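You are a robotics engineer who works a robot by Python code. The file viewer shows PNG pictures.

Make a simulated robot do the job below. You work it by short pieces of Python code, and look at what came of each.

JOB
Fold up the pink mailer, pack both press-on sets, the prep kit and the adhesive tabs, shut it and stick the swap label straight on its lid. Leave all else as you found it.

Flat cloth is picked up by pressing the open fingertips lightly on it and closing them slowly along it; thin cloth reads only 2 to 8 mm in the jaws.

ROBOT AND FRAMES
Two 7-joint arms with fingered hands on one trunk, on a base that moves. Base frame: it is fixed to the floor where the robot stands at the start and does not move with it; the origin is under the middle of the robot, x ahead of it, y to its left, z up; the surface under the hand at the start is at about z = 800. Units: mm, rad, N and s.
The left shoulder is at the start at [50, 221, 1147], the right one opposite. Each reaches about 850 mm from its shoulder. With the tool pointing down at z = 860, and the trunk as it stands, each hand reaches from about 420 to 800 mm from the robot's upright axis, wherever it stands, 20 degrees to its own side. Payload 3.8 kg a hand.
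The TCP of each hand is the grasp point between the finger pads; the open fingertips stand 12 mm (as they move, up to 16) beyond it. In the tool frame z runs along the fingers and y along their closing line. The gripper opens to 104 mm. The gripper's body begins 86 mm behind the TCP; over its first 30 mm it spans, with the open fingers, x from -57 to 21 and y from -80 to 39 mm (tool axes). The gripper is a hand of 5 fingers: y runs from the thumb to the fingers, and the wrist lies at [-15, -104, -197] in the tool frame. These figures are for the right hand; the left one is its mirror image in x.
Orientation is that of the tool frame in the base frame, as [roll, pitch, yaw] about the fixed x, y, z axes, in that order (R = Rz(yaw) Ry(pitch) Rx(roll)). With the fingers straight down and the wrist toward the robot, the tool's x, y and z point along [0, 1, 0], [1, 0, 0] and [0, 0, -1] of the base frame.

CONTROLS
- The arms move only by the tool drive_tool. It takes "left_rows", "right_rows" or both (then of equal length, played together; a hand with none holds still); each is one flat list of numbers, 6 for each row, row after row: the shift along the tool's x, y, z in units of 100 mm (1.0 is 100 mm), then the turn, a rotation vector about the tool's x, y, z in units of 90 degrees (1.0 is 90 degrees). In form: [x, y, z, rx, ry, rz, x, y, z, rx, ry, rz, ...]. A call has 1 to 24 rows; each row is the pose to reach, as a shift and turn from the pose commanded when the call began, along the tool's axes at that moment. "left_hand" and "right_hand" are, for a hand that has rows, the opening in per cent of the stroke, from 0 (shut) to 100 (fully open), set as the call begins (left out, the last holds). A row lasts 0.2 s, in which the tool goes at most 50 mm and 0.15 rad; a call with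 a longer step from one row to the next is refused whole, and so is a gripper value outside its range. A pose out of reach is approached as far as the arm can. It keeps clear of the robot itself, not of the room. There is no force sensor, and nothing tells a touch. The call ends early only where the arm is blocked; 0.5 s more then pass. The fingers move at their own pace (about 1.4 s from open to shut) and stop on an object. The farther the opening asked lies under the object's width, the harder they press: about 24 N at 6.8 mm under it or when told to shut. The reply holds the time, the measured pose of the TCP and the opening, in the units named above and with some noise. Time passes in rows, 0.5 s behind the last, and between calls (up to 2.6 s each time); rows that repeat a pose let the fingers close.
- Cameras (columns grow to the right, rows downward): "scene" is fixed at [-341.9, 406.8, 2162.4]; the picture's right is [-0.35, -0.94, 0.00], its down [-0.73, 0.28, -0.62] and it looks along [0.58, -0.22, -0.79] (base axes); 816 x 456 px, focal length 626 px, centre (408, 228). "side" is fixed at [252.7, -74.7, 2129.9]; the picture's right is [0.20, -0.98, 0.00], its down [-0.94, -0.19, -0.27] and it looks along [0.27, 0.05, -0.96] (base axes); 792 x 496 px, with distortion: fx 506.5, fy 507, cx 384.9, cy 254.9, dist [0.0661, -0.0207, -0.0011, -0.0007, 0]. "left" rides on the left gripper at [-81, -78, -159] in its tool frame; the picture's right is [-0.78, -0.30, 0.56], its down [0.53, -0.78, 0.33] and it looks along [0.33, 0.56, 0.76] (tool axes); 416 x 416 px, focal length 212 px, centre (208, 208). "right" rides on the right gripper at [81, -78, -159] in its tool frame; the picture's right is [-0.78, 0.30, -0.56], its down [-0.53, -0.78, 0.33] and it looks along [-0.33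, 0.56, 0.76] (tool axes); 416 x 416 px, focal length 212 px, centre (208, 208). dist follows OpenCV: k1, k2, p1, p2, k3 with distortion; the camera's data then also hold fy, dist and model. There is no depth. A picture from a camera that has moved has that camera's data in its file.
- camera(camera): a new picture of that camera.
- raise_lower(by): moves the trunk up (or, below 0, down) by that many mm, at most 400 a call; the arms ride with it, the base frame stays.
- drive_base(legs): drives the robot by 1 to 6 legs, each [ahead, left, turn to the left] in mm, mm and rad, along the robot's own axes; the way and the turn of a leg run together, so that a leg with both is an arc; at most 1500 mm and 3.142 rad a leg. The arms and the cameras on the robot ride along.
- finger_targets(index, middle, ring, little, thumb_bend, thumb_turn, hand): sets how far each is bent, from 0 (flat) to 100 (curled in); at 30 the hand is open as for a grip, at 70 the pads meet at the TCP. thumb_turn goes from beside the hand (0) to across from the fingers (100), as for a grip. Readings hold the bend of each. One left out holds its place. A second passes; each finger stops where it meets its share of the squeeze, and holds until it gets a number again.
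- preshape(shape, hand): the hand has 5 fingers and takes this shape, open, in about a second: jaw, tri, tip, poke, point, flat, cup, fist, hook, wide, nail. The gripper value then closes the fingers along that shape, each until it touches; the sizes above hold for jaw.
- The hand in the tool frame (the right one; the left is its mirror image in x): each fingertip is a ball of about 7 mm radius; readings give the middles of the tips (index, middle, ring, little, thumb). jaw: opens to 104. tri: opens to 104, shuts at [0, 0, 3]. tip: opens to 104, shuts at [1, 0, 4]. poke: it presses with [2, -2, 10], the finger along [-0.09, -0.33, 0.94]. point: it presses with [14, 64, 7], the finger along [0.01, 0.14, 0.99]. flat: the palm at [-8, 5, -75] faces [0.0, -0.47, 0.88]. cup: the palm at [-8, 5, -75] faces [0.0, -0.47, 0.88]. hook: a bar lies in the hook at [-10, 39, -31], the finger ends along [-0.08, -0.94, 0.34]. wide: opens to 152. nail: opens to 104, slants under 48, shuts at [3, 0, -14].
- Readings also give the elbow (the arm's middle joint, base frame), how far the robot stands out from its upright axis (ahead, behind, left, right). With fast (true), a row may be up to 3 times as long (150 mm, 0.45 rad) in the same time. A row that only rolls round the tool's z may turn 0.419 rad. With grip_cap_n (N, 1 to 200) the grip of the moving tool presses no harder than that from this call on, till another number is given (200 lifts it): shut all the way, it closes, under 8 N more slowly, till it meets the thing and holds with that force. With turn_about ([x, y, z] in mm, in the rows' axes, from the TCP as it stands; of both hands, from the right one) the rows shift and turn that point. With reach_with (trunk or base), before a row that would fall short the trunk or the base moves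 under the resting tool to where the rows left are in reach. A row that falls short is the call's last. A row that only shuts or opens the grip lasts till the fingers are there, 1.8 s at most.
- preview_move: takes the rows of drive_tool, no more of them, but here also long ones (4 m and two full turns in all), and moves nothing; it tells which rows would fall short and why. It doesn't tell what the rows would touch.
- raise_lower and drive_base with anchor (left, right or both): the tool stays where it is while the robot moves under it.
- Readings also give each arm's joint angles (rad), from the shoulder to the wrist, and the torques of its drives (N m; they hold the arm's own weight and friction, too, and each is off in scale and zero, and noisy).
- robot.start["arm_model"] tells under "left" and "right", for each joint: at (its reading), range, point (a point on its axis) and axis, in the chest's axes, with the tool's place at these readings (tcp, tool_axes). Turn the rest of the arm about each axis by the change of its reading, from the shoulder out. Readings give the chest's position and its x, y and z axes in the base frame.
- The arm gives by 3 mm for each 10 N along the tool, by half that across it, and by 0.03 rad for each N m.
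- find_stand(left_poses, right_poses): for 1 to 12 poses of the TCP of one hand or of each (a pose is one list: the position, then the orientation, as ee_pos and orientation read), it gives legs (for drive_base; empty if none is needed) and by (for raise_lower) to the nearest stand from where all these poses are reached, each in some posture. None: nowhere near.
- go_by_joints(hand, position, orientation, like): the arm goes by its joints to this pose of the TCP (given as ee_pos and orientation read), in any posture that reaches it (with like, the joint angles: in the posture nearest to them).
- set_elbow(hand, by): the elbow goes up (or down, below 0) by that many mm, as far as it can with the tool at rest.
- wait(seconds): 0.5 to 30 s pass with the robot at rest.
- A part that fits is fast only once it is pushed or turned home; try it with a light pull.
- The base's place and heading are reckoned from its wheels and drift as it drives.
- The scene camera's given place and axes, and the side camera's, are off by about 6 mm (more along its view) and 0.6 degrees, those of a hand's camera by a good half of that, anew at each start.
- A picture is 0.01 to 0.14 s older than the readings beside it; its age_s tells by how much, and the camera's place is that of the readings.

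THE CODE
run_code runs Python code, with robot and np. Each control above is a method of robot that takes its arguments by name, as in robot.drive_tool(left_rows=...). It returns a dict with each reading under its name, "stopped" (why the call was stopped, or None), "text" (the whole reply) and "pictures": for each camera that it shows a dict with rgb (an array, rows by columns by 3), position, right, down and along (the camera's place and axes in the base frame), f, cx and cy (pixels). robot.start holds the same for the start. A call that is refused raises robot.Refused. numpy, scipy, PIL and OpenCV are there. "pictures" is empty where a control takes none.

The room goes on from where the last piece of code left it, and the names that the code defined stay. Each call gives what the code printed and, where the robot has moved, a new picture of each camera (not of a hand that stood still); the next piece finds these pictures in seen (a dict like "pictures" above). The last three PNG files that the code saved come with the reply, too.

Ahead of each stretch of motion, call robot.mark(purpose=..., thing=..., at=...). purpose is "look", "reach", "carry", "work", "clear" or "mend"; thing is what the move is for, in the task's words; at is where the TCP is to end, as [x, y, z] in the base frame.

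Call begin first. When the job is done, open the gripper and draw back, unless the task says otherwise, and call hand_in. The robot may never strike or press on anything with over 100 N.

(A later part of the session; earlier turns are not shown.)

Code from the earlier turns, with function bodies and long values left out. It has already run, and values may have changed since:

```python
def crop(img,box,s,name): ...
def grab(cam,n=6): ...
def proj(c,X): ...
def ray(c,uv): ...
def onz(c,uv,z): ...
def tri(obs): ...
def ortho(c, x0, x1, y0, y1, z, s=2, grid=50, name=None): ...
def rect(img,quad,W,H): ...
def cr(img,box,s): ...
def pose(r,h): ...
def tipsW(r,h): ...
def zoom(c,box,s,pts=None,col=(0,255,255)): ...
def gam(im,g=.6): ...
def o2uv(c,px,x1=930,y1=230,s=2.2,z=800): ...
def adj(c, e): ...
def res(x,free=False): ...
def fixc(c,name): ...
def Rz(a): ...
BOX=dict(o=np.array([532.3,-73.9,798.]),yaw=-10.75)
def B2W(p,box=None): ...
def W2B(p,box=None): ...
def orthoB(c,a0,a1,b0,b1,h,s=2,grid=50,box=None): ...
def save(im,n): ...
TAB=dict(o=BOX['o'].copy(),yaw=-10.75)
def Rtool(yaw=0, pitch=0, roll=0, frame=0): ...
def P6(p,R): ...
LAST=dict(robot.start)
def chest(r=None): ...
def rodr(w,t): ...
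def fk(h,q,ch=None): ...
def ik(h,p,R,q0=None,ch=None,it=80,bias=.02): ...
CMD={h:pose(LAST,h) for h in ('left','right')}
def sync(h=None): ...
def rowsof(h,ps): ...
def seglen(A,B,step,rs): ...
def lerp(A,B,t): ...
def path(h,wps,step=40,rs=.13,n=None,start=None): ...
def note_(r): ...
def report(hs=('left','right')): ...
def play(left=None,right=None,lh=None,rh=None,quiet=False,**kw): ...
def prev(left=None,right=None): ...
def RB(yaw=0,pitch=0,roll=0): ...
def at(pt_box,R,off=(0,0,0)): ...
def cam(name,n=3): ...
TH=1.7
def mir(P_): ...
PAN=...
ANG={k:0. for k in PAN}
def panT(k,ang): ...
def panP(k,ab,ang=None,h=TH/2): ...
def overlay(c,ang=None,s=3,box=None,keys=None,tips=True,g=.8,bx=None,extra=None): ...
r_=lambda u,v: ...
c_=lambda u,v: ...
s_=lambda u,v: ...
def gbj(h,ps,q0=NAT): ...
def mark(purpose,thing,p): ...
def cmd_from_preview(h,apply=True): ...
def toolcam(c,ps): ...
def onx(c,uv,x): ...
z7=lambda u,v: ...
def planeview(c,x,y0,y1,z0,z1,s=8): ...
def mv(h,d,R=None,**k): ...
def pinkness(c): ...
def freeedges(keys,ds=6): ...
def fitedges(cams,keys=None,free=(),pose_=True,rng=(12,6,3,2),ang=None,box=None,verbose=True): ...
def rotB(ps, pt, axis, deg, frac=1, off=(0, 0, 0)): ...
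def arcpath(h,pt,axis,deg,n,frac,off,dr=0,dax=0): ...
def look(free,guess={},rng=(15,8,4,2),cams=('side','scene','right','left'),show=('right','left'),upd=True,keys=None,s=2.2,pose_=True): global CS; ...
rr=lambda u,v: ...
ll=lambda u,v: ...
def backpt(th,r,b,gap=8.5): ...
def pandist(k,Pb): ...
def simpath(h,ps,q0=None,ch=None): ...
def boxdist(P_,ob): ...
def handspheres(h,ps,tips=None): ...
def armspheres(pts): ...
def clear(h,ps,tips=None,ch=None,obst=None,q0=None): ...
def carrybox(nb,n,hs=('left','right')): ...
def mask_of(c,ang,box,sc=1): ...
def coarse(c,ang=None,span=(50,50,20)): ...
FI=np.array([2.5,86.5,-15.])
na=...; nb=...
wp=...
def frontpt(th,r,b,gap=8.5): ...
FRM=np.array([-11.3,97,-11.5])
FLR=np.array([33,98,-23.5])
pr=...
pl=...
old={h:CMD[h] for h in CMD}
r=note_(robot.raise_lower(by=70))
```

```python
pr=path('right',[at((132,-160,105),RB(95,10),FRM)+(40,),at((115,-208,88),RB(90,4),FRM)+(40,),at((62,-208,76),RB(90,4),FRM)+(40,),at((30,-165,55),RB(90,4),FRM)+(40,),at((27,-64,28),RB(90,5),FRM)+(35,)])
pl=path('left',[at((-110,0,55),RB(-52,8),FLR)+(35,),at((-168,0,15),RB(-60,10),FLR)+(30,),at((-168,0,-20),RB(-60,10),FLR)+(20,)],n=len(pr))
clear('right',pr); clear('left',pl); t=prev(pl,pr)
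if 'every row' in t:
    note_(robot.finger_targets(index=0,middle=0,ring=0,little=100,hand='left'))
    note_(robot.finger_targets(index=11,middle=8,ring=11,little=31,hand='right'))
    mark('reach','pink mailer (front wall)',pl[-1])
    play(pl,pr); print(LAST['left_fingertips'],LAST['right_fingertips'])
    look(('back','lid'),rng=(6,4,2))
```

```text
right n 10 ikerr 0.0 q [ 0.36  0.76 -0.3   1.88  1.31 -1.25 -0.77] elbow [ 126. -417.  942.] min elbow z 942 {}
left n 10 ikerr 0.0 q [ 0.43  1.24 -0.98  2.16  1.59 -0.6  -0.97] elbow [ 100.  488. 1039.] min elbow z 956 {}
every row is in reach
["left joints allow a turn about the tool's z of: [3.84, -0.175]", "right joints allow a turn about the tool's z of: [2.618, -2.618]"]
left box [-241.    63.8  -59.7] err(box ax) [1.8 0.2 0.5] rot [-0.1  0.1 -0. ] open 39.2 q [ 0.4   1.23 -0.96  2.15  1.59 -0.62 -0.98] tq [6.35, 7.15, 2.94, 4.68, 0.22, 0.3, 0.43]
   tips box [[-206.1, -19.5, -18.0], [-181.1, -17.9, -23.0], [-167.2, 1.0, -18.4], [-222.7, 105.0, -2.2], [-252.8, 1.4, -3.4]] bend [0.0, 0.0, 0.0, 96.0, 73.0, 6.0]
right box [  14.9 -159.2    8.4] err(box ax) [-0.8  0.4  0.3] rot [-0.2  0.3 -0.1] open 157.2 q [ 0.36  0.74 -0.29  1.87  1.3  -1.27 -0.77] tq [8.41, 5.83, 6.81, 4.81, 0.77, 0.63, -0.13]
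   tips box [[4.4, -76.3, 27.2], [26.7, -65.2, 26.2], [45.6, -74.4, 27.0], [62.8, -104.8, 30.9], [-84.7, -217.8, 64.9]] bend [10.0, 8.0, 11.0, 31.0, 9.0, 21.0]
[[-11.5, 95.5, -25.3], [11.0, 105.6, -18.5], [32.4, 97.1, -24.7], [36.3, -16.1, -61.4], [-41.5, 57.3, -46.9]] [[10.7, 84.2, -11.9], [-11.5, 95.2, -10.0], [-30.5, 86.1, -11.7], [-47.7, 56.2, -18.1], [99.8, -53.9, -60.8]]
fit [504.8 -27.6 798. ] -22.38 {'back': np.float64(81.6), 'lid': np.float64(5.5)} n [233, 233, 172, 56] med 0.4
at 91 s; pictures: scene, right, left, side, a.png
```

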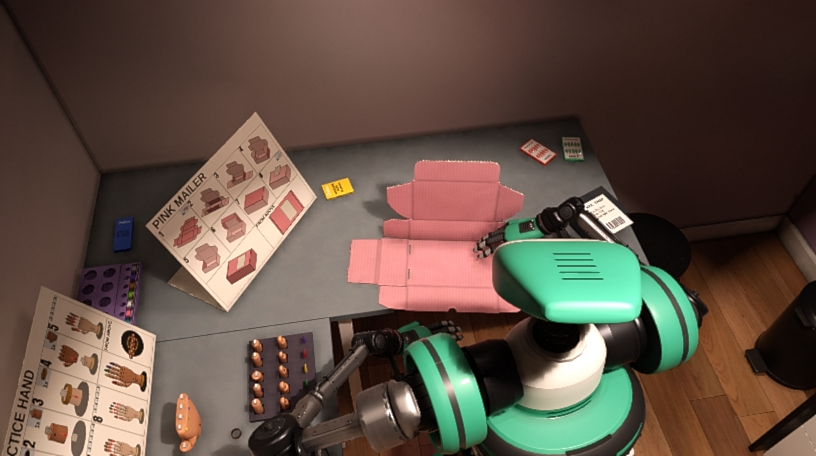

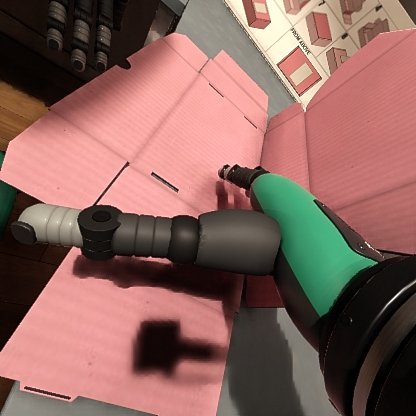

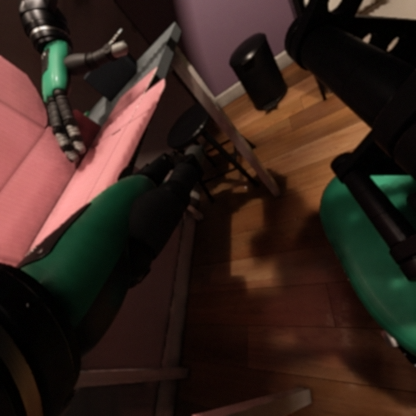

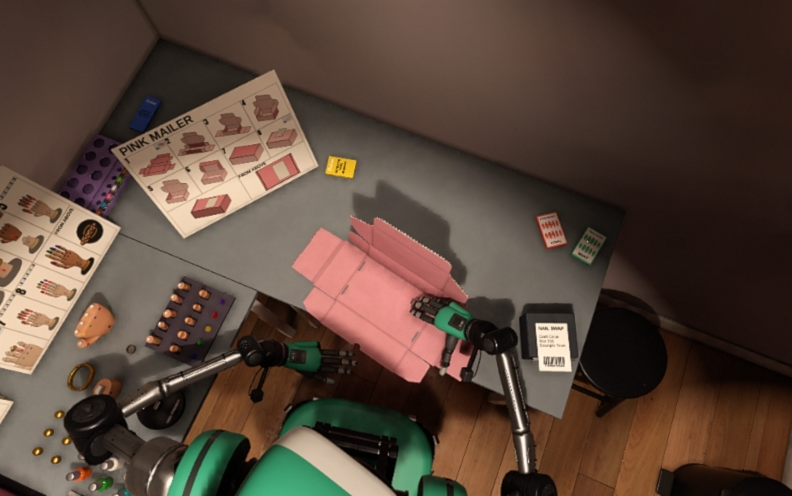

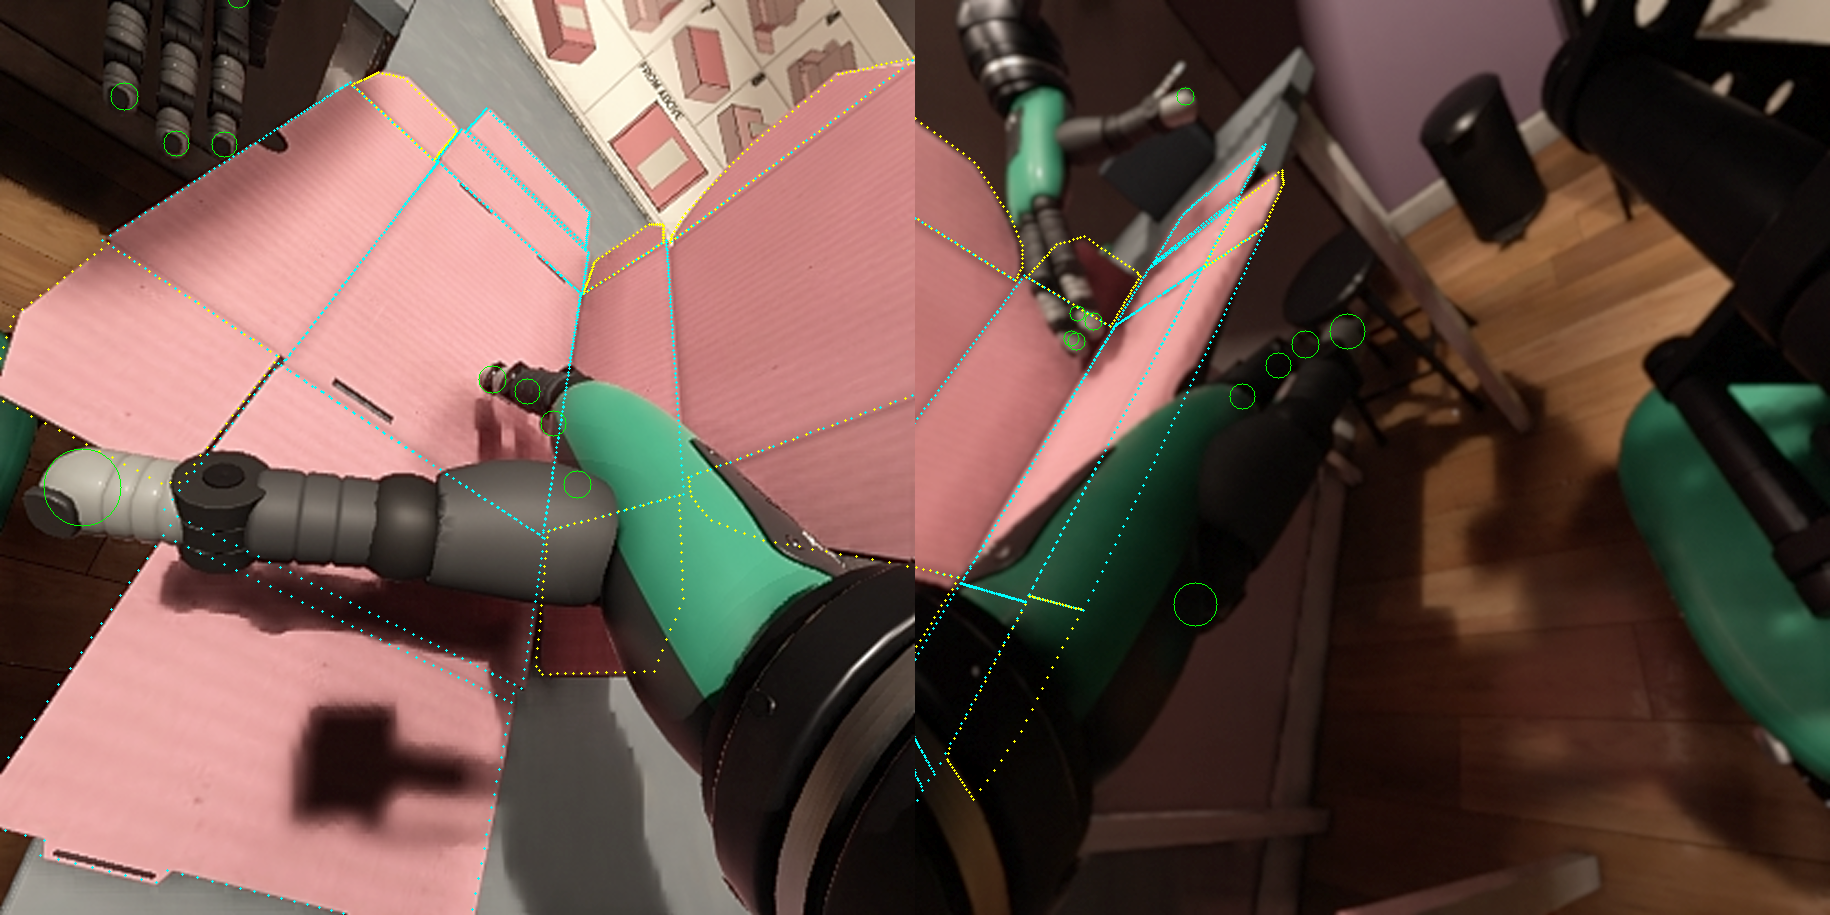

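```python
KEEP=[(CS,dict(BOX),dict(ANG))]
FLR=np.array(LAST['left_fingertips'][2])
z=W2B(tipsW(LAST,'right'))[:3,2].mean()
pr=mv('right',(0,0,-(z-9)-8),step=8)
pl=path('left',[at((-134,-25,-21),RB(-58,10),FLR)],step=14,n=len(pr))
mark('work','pink mailer (front wall)',at(frontpt(146,56,-25),RB(-42,2),FLR))
play(pl,pr)
wp=[at(frontpt(th,r,-25),RB(yw,pt),FLR)+(16,) for th,r,yw,pt in ((0,58,-58,10),(20,57,-57,10),(40,56,-55,10),(60,55,-53,9),(80,55,-51,8),(100,55,-48,6),(120,55,-45,4),(135,55,-43,3),(146,55,-42,2))]
pl=path('left',wp); clear('left',pl); t=prev(left=pl)
if 'every row' in t:
    play(pl); print(LAST['left_fingertips']); report(['right'])
    look(('front','feL','feR','back'),dict(front=138),rng=(15,8,4,2)); print(pandist('front',W2B(tipsW(LAST,'left'))).round(1))
```

```text
["left joints allow a turn about the tool's z of: [4.014, -2.443]", "right joints allow a turn about the tool's z of: [2.618, -2.618]"]
left box [-209.4   34.   -61.5] err(box ax) [ 0.5 -1.3  0.7] rot [-0.1  0.3 -0.3] open 39.2 q [ 0.46  1.08 -0.98  2.12  1.39 -0.67 -0.77] tq [6.9, 6.07, 3.75, 5.73, 0.37, 0.64, 0.36]
   tips box [[-171.9, -48.2, -19.8], [-147.0, -45.9, -24.9], [-133.7, -26.6, -20.4], [-187.5, 72.1, 2.1], [-219.1, -28.7, -5.1]] bend [0.0, 0.0, 1.0, 100.0, 73.0, 6.0]
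right box [  17.6 -156.3  -13.3] err(box ax) [-0.4  2.2  4.4] rot [ 1.4 -0.8 -0.2] open 159.1 q [ 0.32  0.72 -0.29  1.84  1.3  -1.21 -0.83] tq [4.54, 5.01, 3.36, 2.57, -0.39, -0.36, -0.06]
   tips box [[7.8, -70.4, 12.0], [28.6, -61.3, 9.2], [47.8, -72.9, 9.9], [65.3, -102.7, 11.3], [-82.5, -216.7, 40.6]] bend [7.0, 7.0, 11.0, 31.0, 9.0, 21.0]
left n 10 ikerr 0.0 q [ 0.7   0.81 -0.96  2.14  0.96 -1.04 -0.07] elbow [180. 416. 972.] min elbow z 972 {}
every row is in reach
["left joints allow a turn about the tool's z of: [3.316, -1.92]"]
left box [-134.3   14.5    7.5] err(box ax) [-7.8 -0.8 -3.2] rot [-0.2 -0.1 -0.4] open 39.2 q [ 0.68  0.82 -0.96  2.16  0.96 -1.03 -0.07] tq [14.64, -0.01, 9.51, 5.61, -1.3, 4.27, 0.49]
   tips box [[-72.3, -57.7, 36.5], [-48.4, -49.0, 31.4], [-45.9, -22.9, 27.9], [-117.4, 50.8, 73.6], [-121.4, -53.6, 56.5]] bend [0.0, 0.0, 7.0, 100.0, 73.0, 6.0]
[[-11.5, 95.5, -25.3], [11.1, 107.1, -19.8], [32.0, 91.2, -16.9], [38.3, -9.5, -66.5], [-41.5, 57.3, -46.9]]
right box [  23.7 -154.8   -3.5] err(box ax) [ 5.7  3.7 14.2] rot [ 3.  -1.1 -3. ] open 161.2 q [ 0.31  0.72 -0.26  1.84  1.3  -1.19 -0.8 ] tq [-3.61, 5.33, -6.51, 1.72, -0.68, -4.59, -1.4]
   tips box [[21.9, -64.2, 32.1], [42.9, -58.2, 24.4], [59.2, -74.9, 21.1], [74.1, -104.2, 22.3], [-81.0, -205.1, 53.2]] bend [0.0, 4.0, 12.0, 31.0, 17.0, 22.0]
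fit [491.7 -34.2 798. ] -21.49 {'front': np.float64(142.7), 'feL': np.float64(-0.0), 'feR': np.float64(-14.3), 'back': np.float64(78.9)} n [27, 7, 15, 8] med 0.38
[[-104.3  -45.7  -21. ]
 [-120.4  -37.4   -2.3]
 [-120.6  -11.4    2.2]
 [ -92.4   63.5  -76.8]
 [ -77.6  -40.8  -66.6]]
at 96 s; pictures: scene, right, left, side, a.png
```

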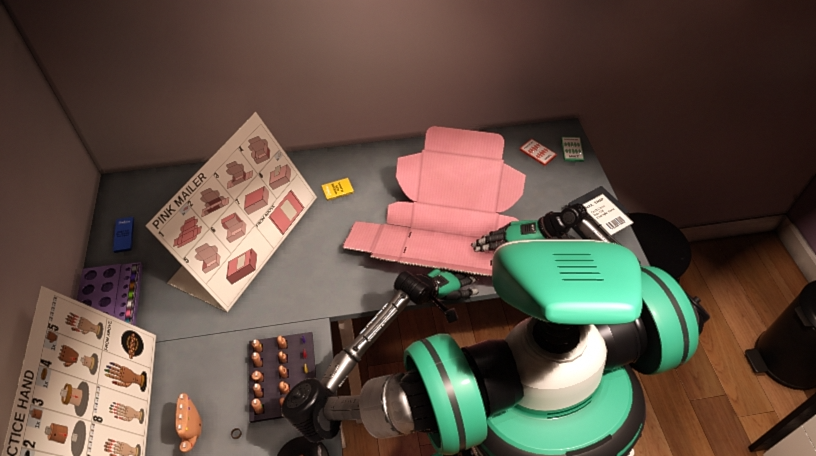

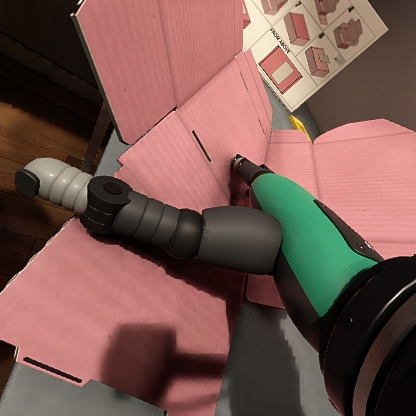

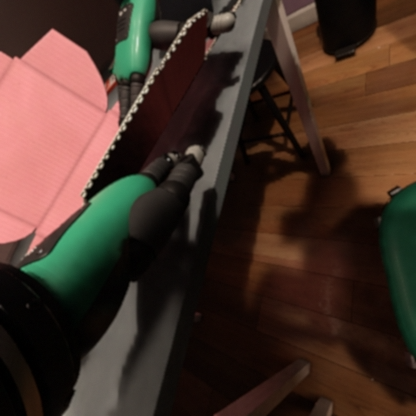

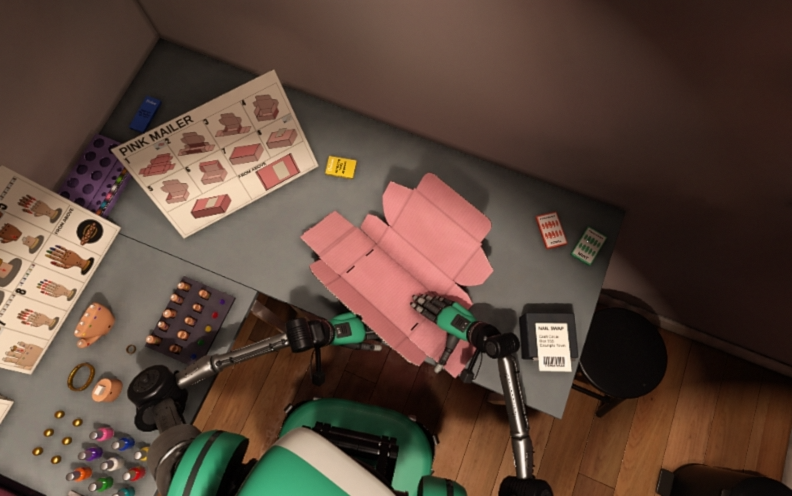

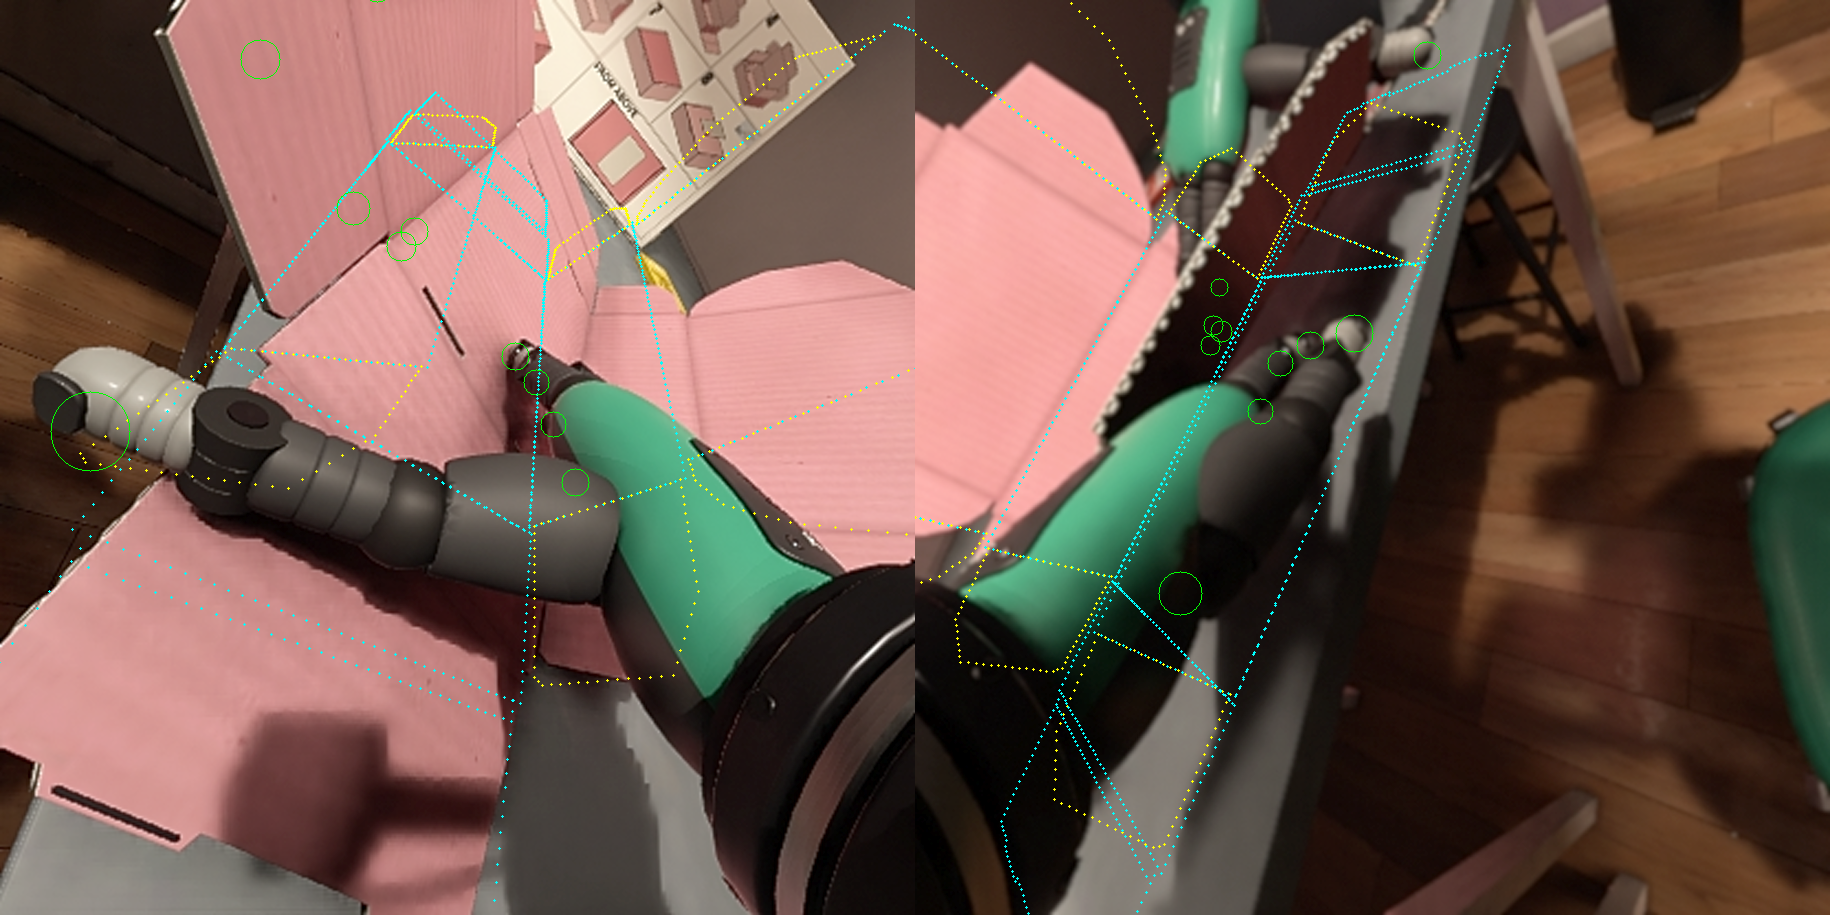

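```python
BOX.update(KEEP[0][1]); ANG.update(KEEP[0][2])
pl=path('left',[at((-70,-22,20),RB(-46,3),FLR)+(10,),at((-112,-22,13),RB(-54,6),FLR)+(14,)])
clear('left',pl); mark('mend','pink mailer (let the base down)',pl[-1])
play(pl); report(['right'])
CS={c:cam(c) for c in ('side','scene','right','left')}; ANG['front']=25; coarse(CS['side'])
nb,na=fitedges(list(CS.values()),free=('front','back','lid'),rng=(20,10,5,3,2)); BOX.update(nb); ANG.update(na)
save(np.hstack([overlay(CS['right'],s=2.2),overlay(CS['left'],s=2.2)]),'a.png'); report(); print(W2B(BOX['o'],TAB))
```

```text
left n 7 ikerr 0.0 q [ 0.56  1.06 -0.96  2.21  1.22 -0.8  -0.47] elbow [ 130.  465. 1004.] min elbow z 972 {}
["left joints allow a turn about the tool's z of: [3.316, -2.443]"]
left box [-193.2   35.3  -22.2] err(box ax) [ 0.3  0.3 -0.5] rot [-0.2 -0.2 -0.1] open 38.7 q [ 0.55  1.07 -0.96  2.21  1.22 -0.79 -0.47] tq [8.67, 4.65, 5.03, 5.28, -0.02, 1.3, 0.42]
   tips box [[-148.5, -46.1, 13.4], [-124.1, -41.8, 9.7], [-109.4, -14.7, 8.6], [-172.1, 71.2, 43.0], [-195.7, -31.0, 30.7]] bend [0.0, 0.0, 4.0, 100.0, 73.0, 5.0]
right box [  18.6 -154.6  -10.9] err(box ax) [0.6 3.9 6.8] rot [ 1.8 -1.3 -0.7] open 157.2 q [ 0.32  0.72 -0.28  1.84  1.3  -1.2  -0.83] tq [2.76, 6.73, 1.59, 1.9, -0.77, -2.0, -0.25]
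   tips box [[7.4, -64.4, 20.7], [23.5, -58.0, 13.0], [47.9, -71.3, 12.5], [65.9, -102.7, 13.9], [-86.6, -207.5, 50.8]] bend [2.0, 6.0, 11.0, 31.0, 21.0, 18.0]
coarse [520.  -23.4 -27.6]
fit [513.  -21.5 798. ] -28.81 {'front': np.float64(33.4), 'back': np.float64(69.0), 'lid': np.float64(-0.6)} n [217, 192, 68, 35] med 0.49
left box [-200.2    4.2  -22.2] err(box ax) [ 0.3  0.4 -0.5] rot [-0.2 -0.2 -0.1] open 38.7 q [ 0.55  1.07 -0.96  2.21  1.22 -0.79 -0.47] tq [8.67, 4.65, 5.03, 5.28, -0.02, 1.3, 0.42]
   tips box [[-146.7, -71.8, 13.4], [-122.9, -64.8, 9.7], [-111.3, -36.2, 8.6], [-183.3, 42.2, 43.0], [-195.3, -62.0, 30.7]] bend [0.0, 0.0, 4.0, 100.0, 73.0, 5.0]
right box [  31.6 -160.9  -10.9] err(box ax) [0.2 3.9 6.8] rot [ 1.8 -1.3 -0.7] open 157.2 q [ 0.32  0.72 -0.28  1.84  1.3  -1.2  -0.83] tq [2.76, 6.73, 1.59, 1.9, -0.77, -2.0, -0.25]
   tips box [[10.3, -72.5, 20.7], [25.5, -64.3, 13.0], [51.3, -74.8, 12.5], [72.7, -104.0, 13.9], [-67.1, -225.2, 50.8]] bend [2.0, 6.0, 11.0, 31.0, 21.0, 18.0]
[-28.74456634  47.85676413   0.        ]
at 98 s; pictures: scene, right, left, side, a.png
```

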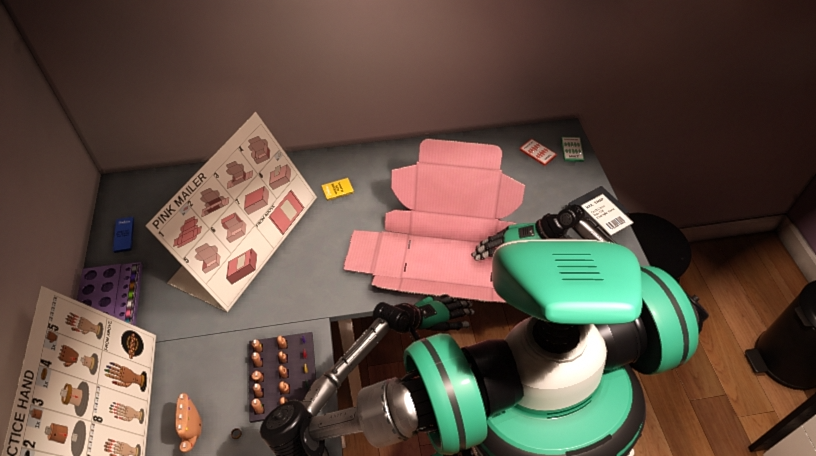

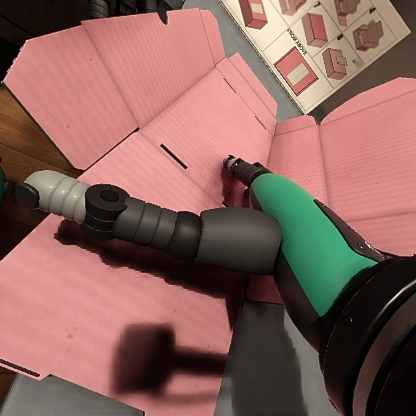

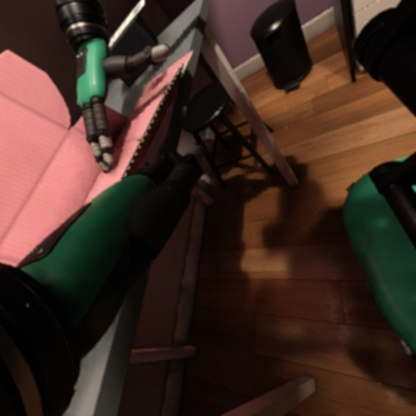

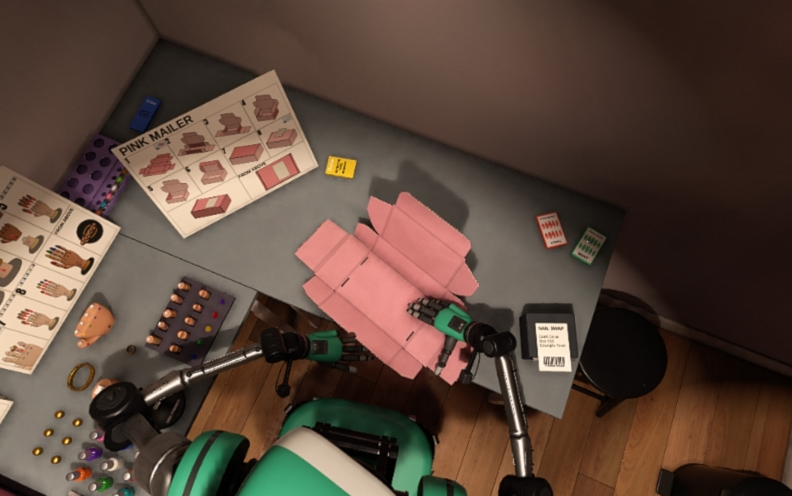

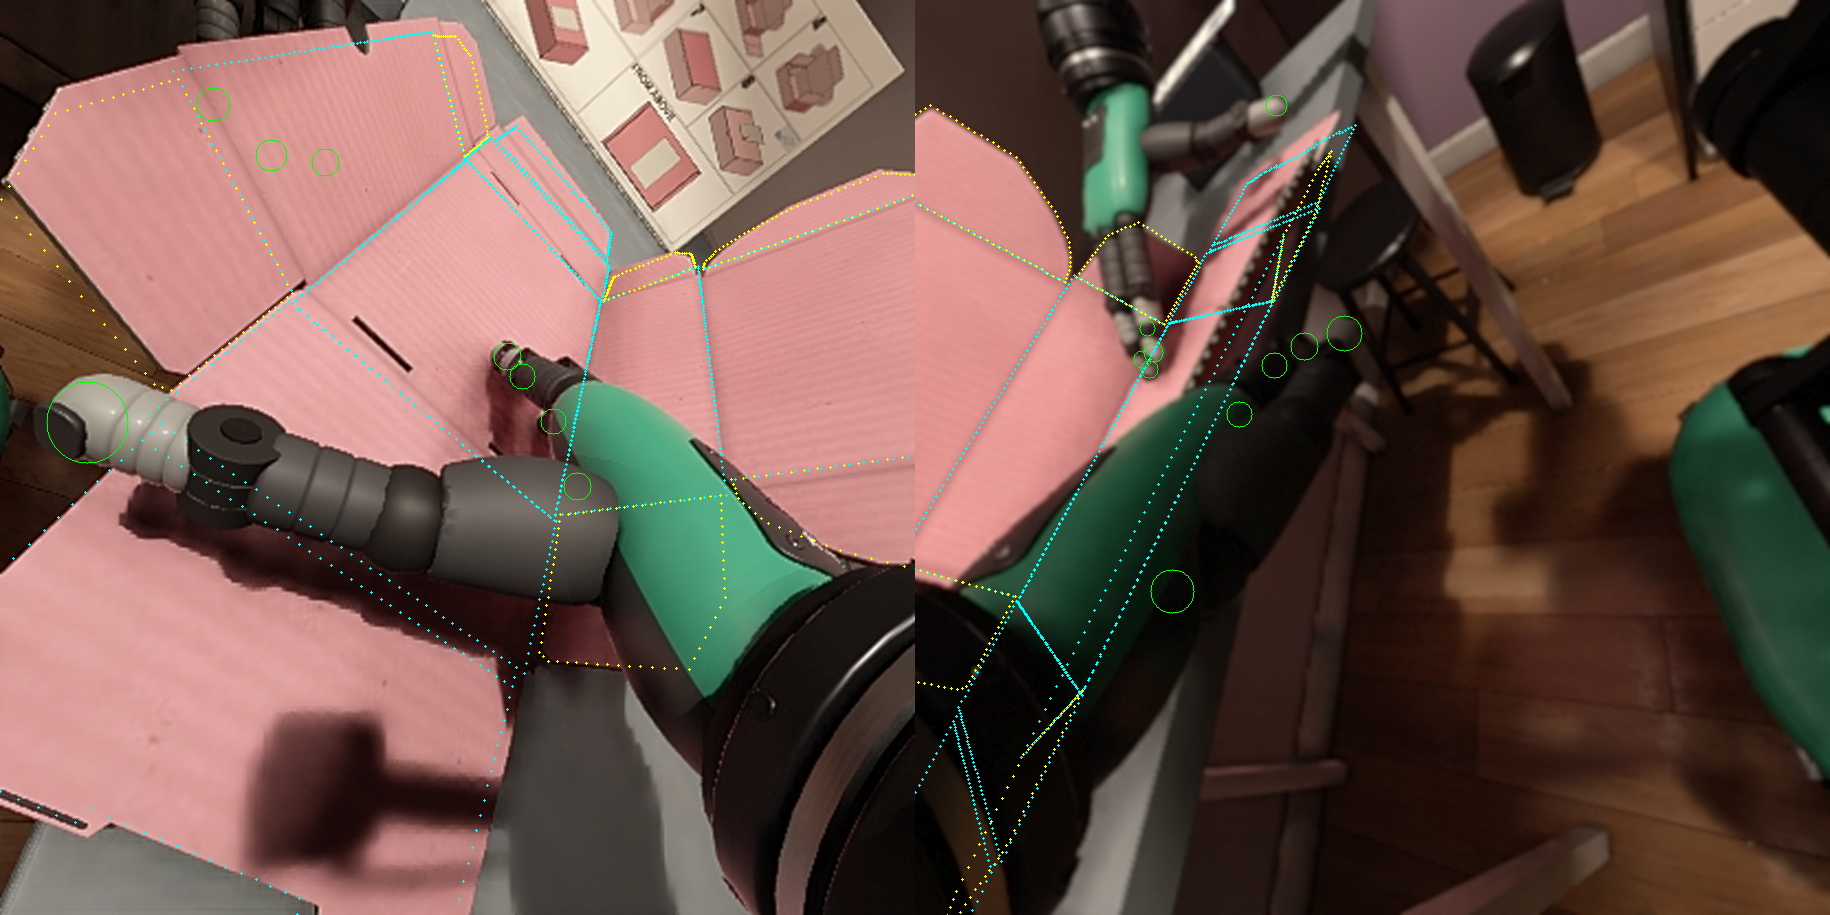

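```python
print(PAN)
print(TH)
CS={n:cam(n) for n in ('side','scene','left','right')}
save(zoom(CS['side'],(150,60,600,400),2.5),'a.png')
save(np.hstack([zoom(CS['left'],(0,0,416,416),1.8),zoom(CS['right'],(0,0,416,416),1.8)]),'b.png')
save(zoom(CS['scene'],(200,100,650,400),2.5),'c.png')
report()
```

```text
{'base': (None, None, None, [(-74.2, -118.5), (74.2, -118.5), (74.2, 118.5), (-74.2, 118.5)]), 'front': ('base', (-74.2, 0), (0, 1), [(-74.2, -115.5), (-147.5, -115.5), (-147.5, 115.5), (-74.2, 115.5)]), 'back': ('base', (74.2, 0), (0, -1), [(74.2, -115.5), (146.8, -115.5), (146.8, 115.5), (74.2, 115.5)]), 'lid': ('back', (146.8, 0), (0, -1), [(146.8, -107.5), (290.7, -107.5), (290.7, 107.5), (146.8, 107.5)]), 'tuck': ('lid', (290.7, 0), (0, -1), [(290.7, -103), (342, -103), (354, -98), (359.5, -86), (359.5, 86), (354, 98), (342, 103), (290.7, 103)]), 'feL': ('front', (0, 115.5), (1, 0), [(-77, 115.5), (-77, 182), (-81, 185), (-130.5, 185), (-143, 160), (-145.5, 115.5)]), 'beL': ('back', (0, 115.5), (1, 0), [(77, 115.5), (77, 182), (81, 185), (130, 185), (142.5, 160), (145, 115.5)]), 'outL': ('base', (0, 118.5), (1, 0), [(-75.5, 118.5), (-75.5, 192), (75.5, 192), (75.5, 118.5)]), 'spL': ('outL', (0, 192), (1, 0), [(-71.5, 192), (-71.5, 199), (71.5, 199), (71.5, 192)]), 'inL': ('spL', (0, 199), (1, 0), [(-71.5, 199), (-69, 269.5), (-53, 269.5), (-52, 272), (-26, 272), (-25, 269.5), (25, 269.5), (26, 272), (52, 272), (53, 269.5), (69, 269.5), (71.5, 199)]), 'flL': ('lid', (0, 107.5), (1, 0), [(149.5, 107.5), (151, 120), (159, 136), (176, 151), (211, 171.5), (263, 171.5), (285, 107.5)]), 'feR': ('front', (0, -115.5), (-1, 0), [(-77, -115.5), (-77, -182), (-81, -185), (-130.5, -185), (-143, -160), (-145.5, -115.5)]), 'beR': ('back', (0, -115.5), (-1, 0), [(77, -115.5),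 (77, -182), (81, -185), (130, -185), (142.5, -160), (145, -115.5)]), 'outR': ('base', (0, -118.5), (-1, 0), [(-75.5, -118.5), (-75.5, -192), (75.5, -192), (75.5, -118.5)]), 'spR': ('outR', (0, -192), (-1, 0), [(-71.5, -192), (-71.5, -199), (71.5, -199), (71.5, -192)]), 'inR': ('spR', (0, -199), (-1, 0), [(-71.5, -199), (-69, -269.5), (-53, -269.5), (-52, -272), (-26, -272), (-25, -269.5), (25, -269.5), (26, -272), (52, -272), (53, -269.5), (69, -269.5), (71.5, -199)]), 'flR': ('lid', (0, -107.5), (-1, 0), [(149.5, -107.5), (151, -120), (159, -136), (176, -151), (211, -171.5), (263, -171.5), (285, -107.5)])}
1.7
left box [-200.2    4.2  -22.2] err(box ax) [ 0.3  0.4 -0.5] rot [-0.2 -0.2 -0.1] open 38.7 q [ 0.55  1.07 -0.96  2.21  1.22 -0.79 -0.47] tq [8.67, 4.65, 5.03, 5.28, -0.02, 1.3, 0.42]
   tips box [[-146.7, -71.8, 13.4], [-122.9, -64.8, 9.7], [-111.3, -36.2, 8.6], [-183.3, 42.2, 43.0], [-195.3, -62.0, 30.7]] bend [0.0, 0.0, 4.0, 100.0, 73.0, 5.0]
right box [  31.6 -160.9  -10.9] err(box ax) [0.2 3.9 6.8] rot [ 1.8 -1.3 -0.7] open 157.2 q [ 0.32  0.72 -0.28  1.84  1.3  -1.2  -0.83] tq [2.76, 6.73, 1.59, 1.9, -0.77, -2.0, -0.25]
   tips box [[10.3, -72.5, 20.7], [25.5, -64.3, 13.0], [51.3, -74.8, 12.5], [72.7, -104.0, 13.9], [-67.1, -225.2, 50.8]] bend [2.0, 6.0, 11.0, 31.0, 21.0, 18.0]
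at 98 s; pictures: a.png, b.png, c.png
```

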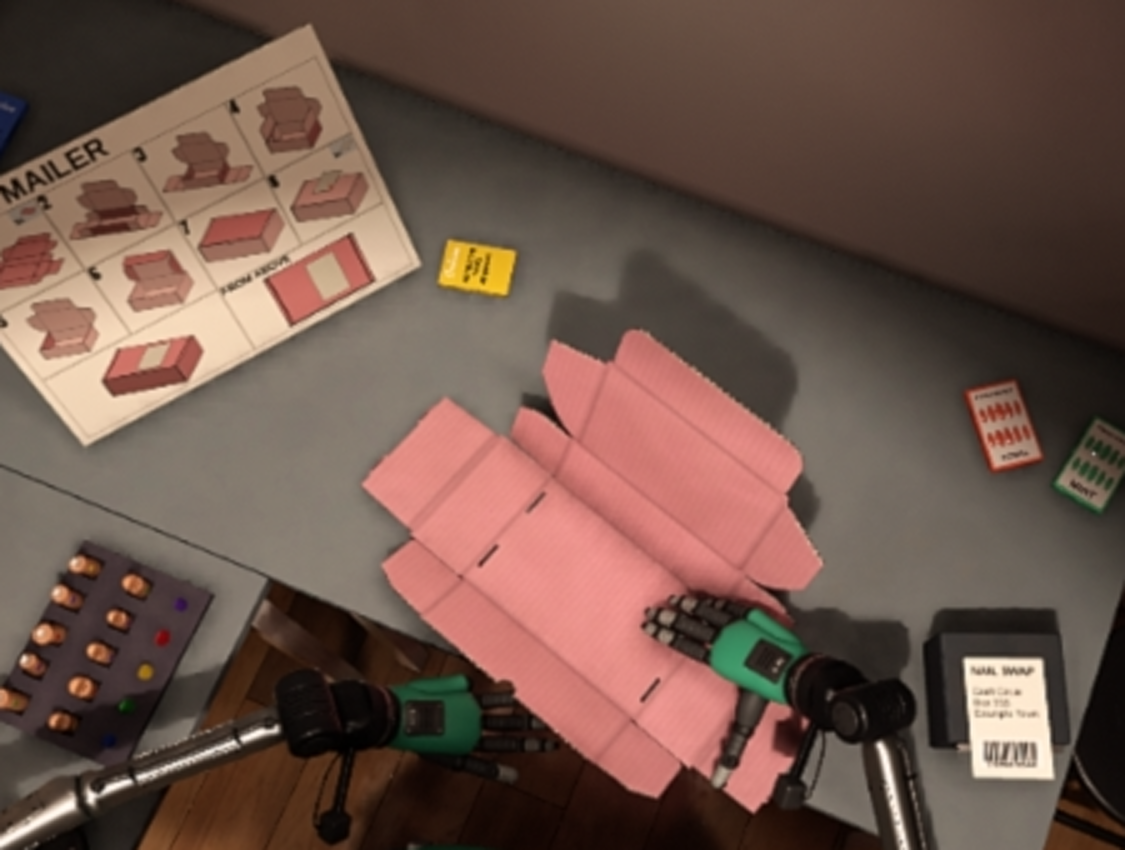

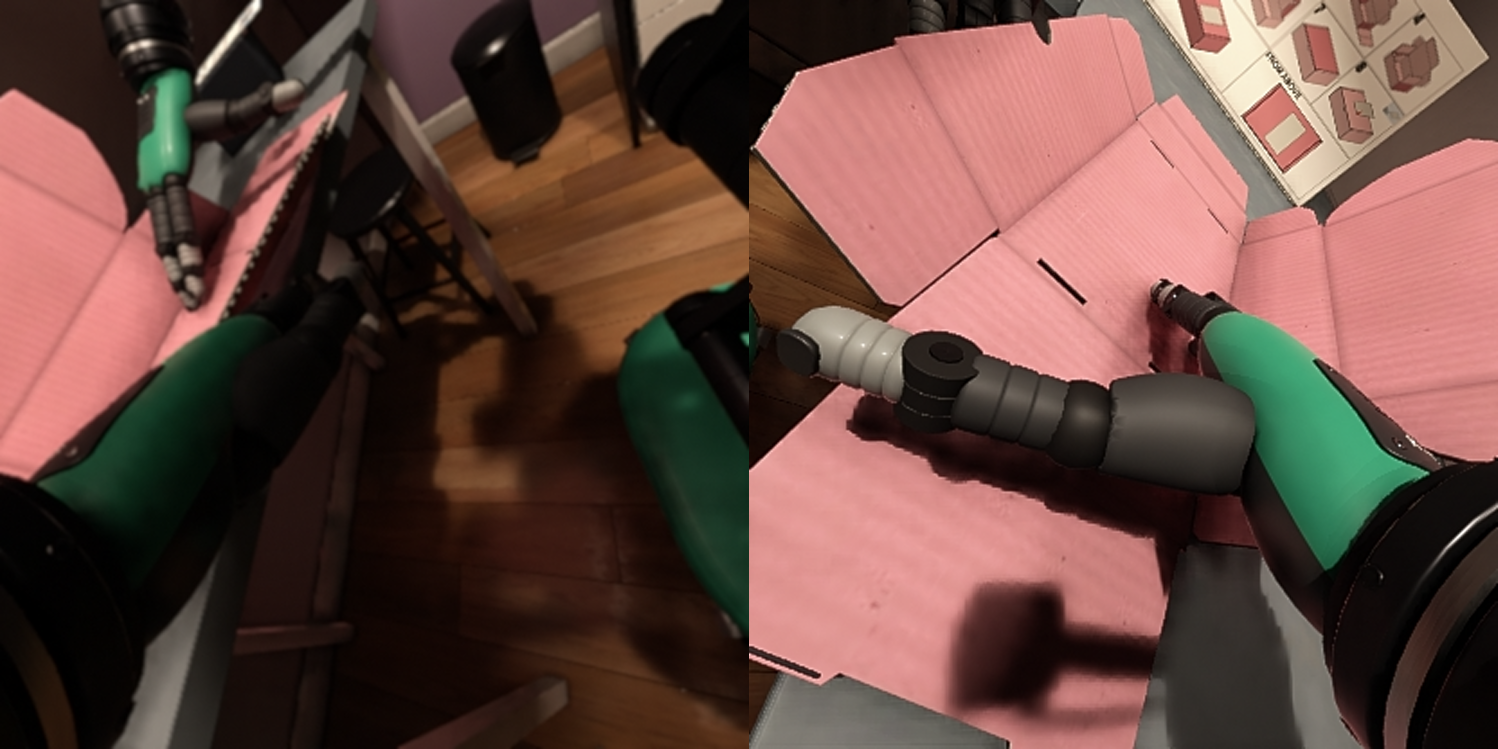

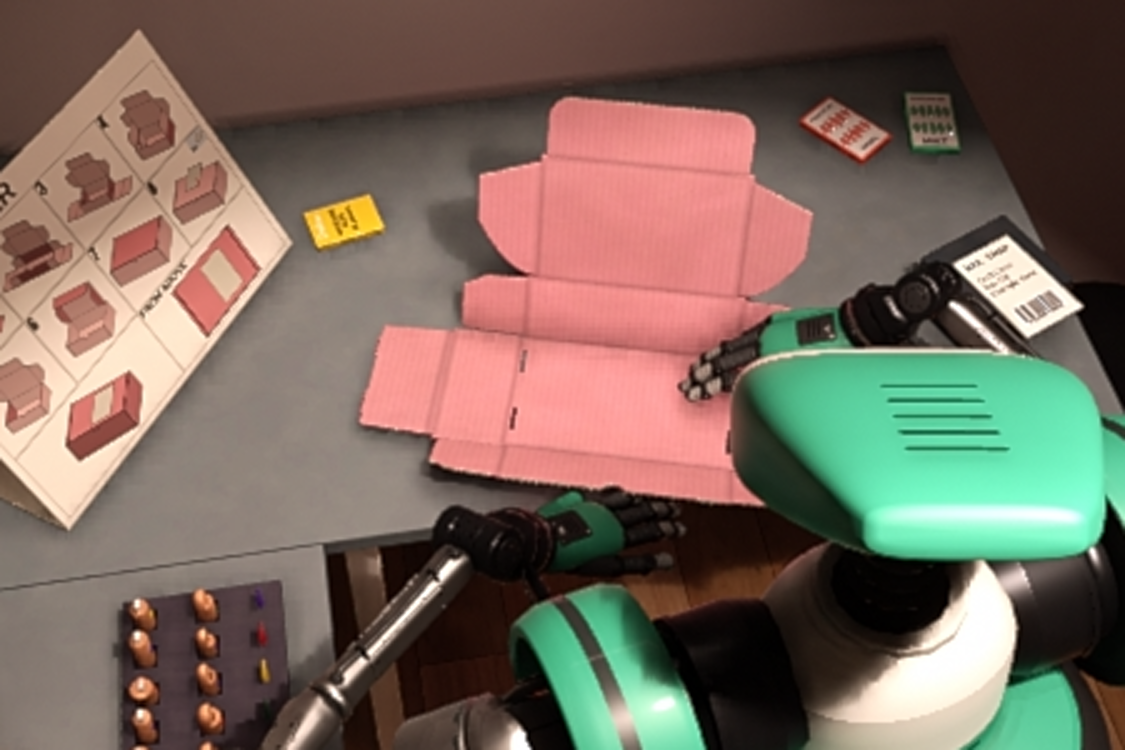

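```python
def panT(k,ang):
    par,pt,d,_=PAN[k]
    if par is None:
        Ri=rodr(np.array([0,1.,0]),np.radians(ang.get('base',0))); c=np.array([74.2,0,0]); return c-Ri@c,Ri
    t,R=panT(par,ang); Ri=rodr(np.array([d[0],d[1],0.]),np.radians(ang.get(k,0))); c=np.array([pt[0],pt[1],TH/2])
    return t+R@(c-Ri@c),R@Ri
nb,na=fitedges(list(CS.values()),free=['base','front','back','lid','flL','flR','feL','feR','outL','outR'],ang={**ANG,'base':4,'back':72,'front':28},rng=(10,6,4,2))
save(np.hstack([overlay(CS[c],na,s=2.2,bx=nb) for c in ('right','left')]),'a.png')
save(overlay(CS['side'],na,s=4,bx=nb,box=(270,170,520,400)),'b.png')
save(overlay(CS['scene'],na,s=4,bx=nb,box=(320,120,580,340)),'c.png')
```

```text
fit [512.4 -21.3 798. ] -28.39 {'base': np.float64(4.0), 'front': np.float64(25.9), 'back': np.float64(68.7), 'lid': np.float64(4.4), 'flL': np.float64(3.2), 'flR': np.float64(11.9), 'feL': np.float64(1.5), 'feR': np.float64(1.0), 'outL': np.float64(0.8), 'outR': np.float64(1.9)} n [230, 214, 55, 186] med 0.32
at 98 s; pictures: a.png, b.png, c.png
```

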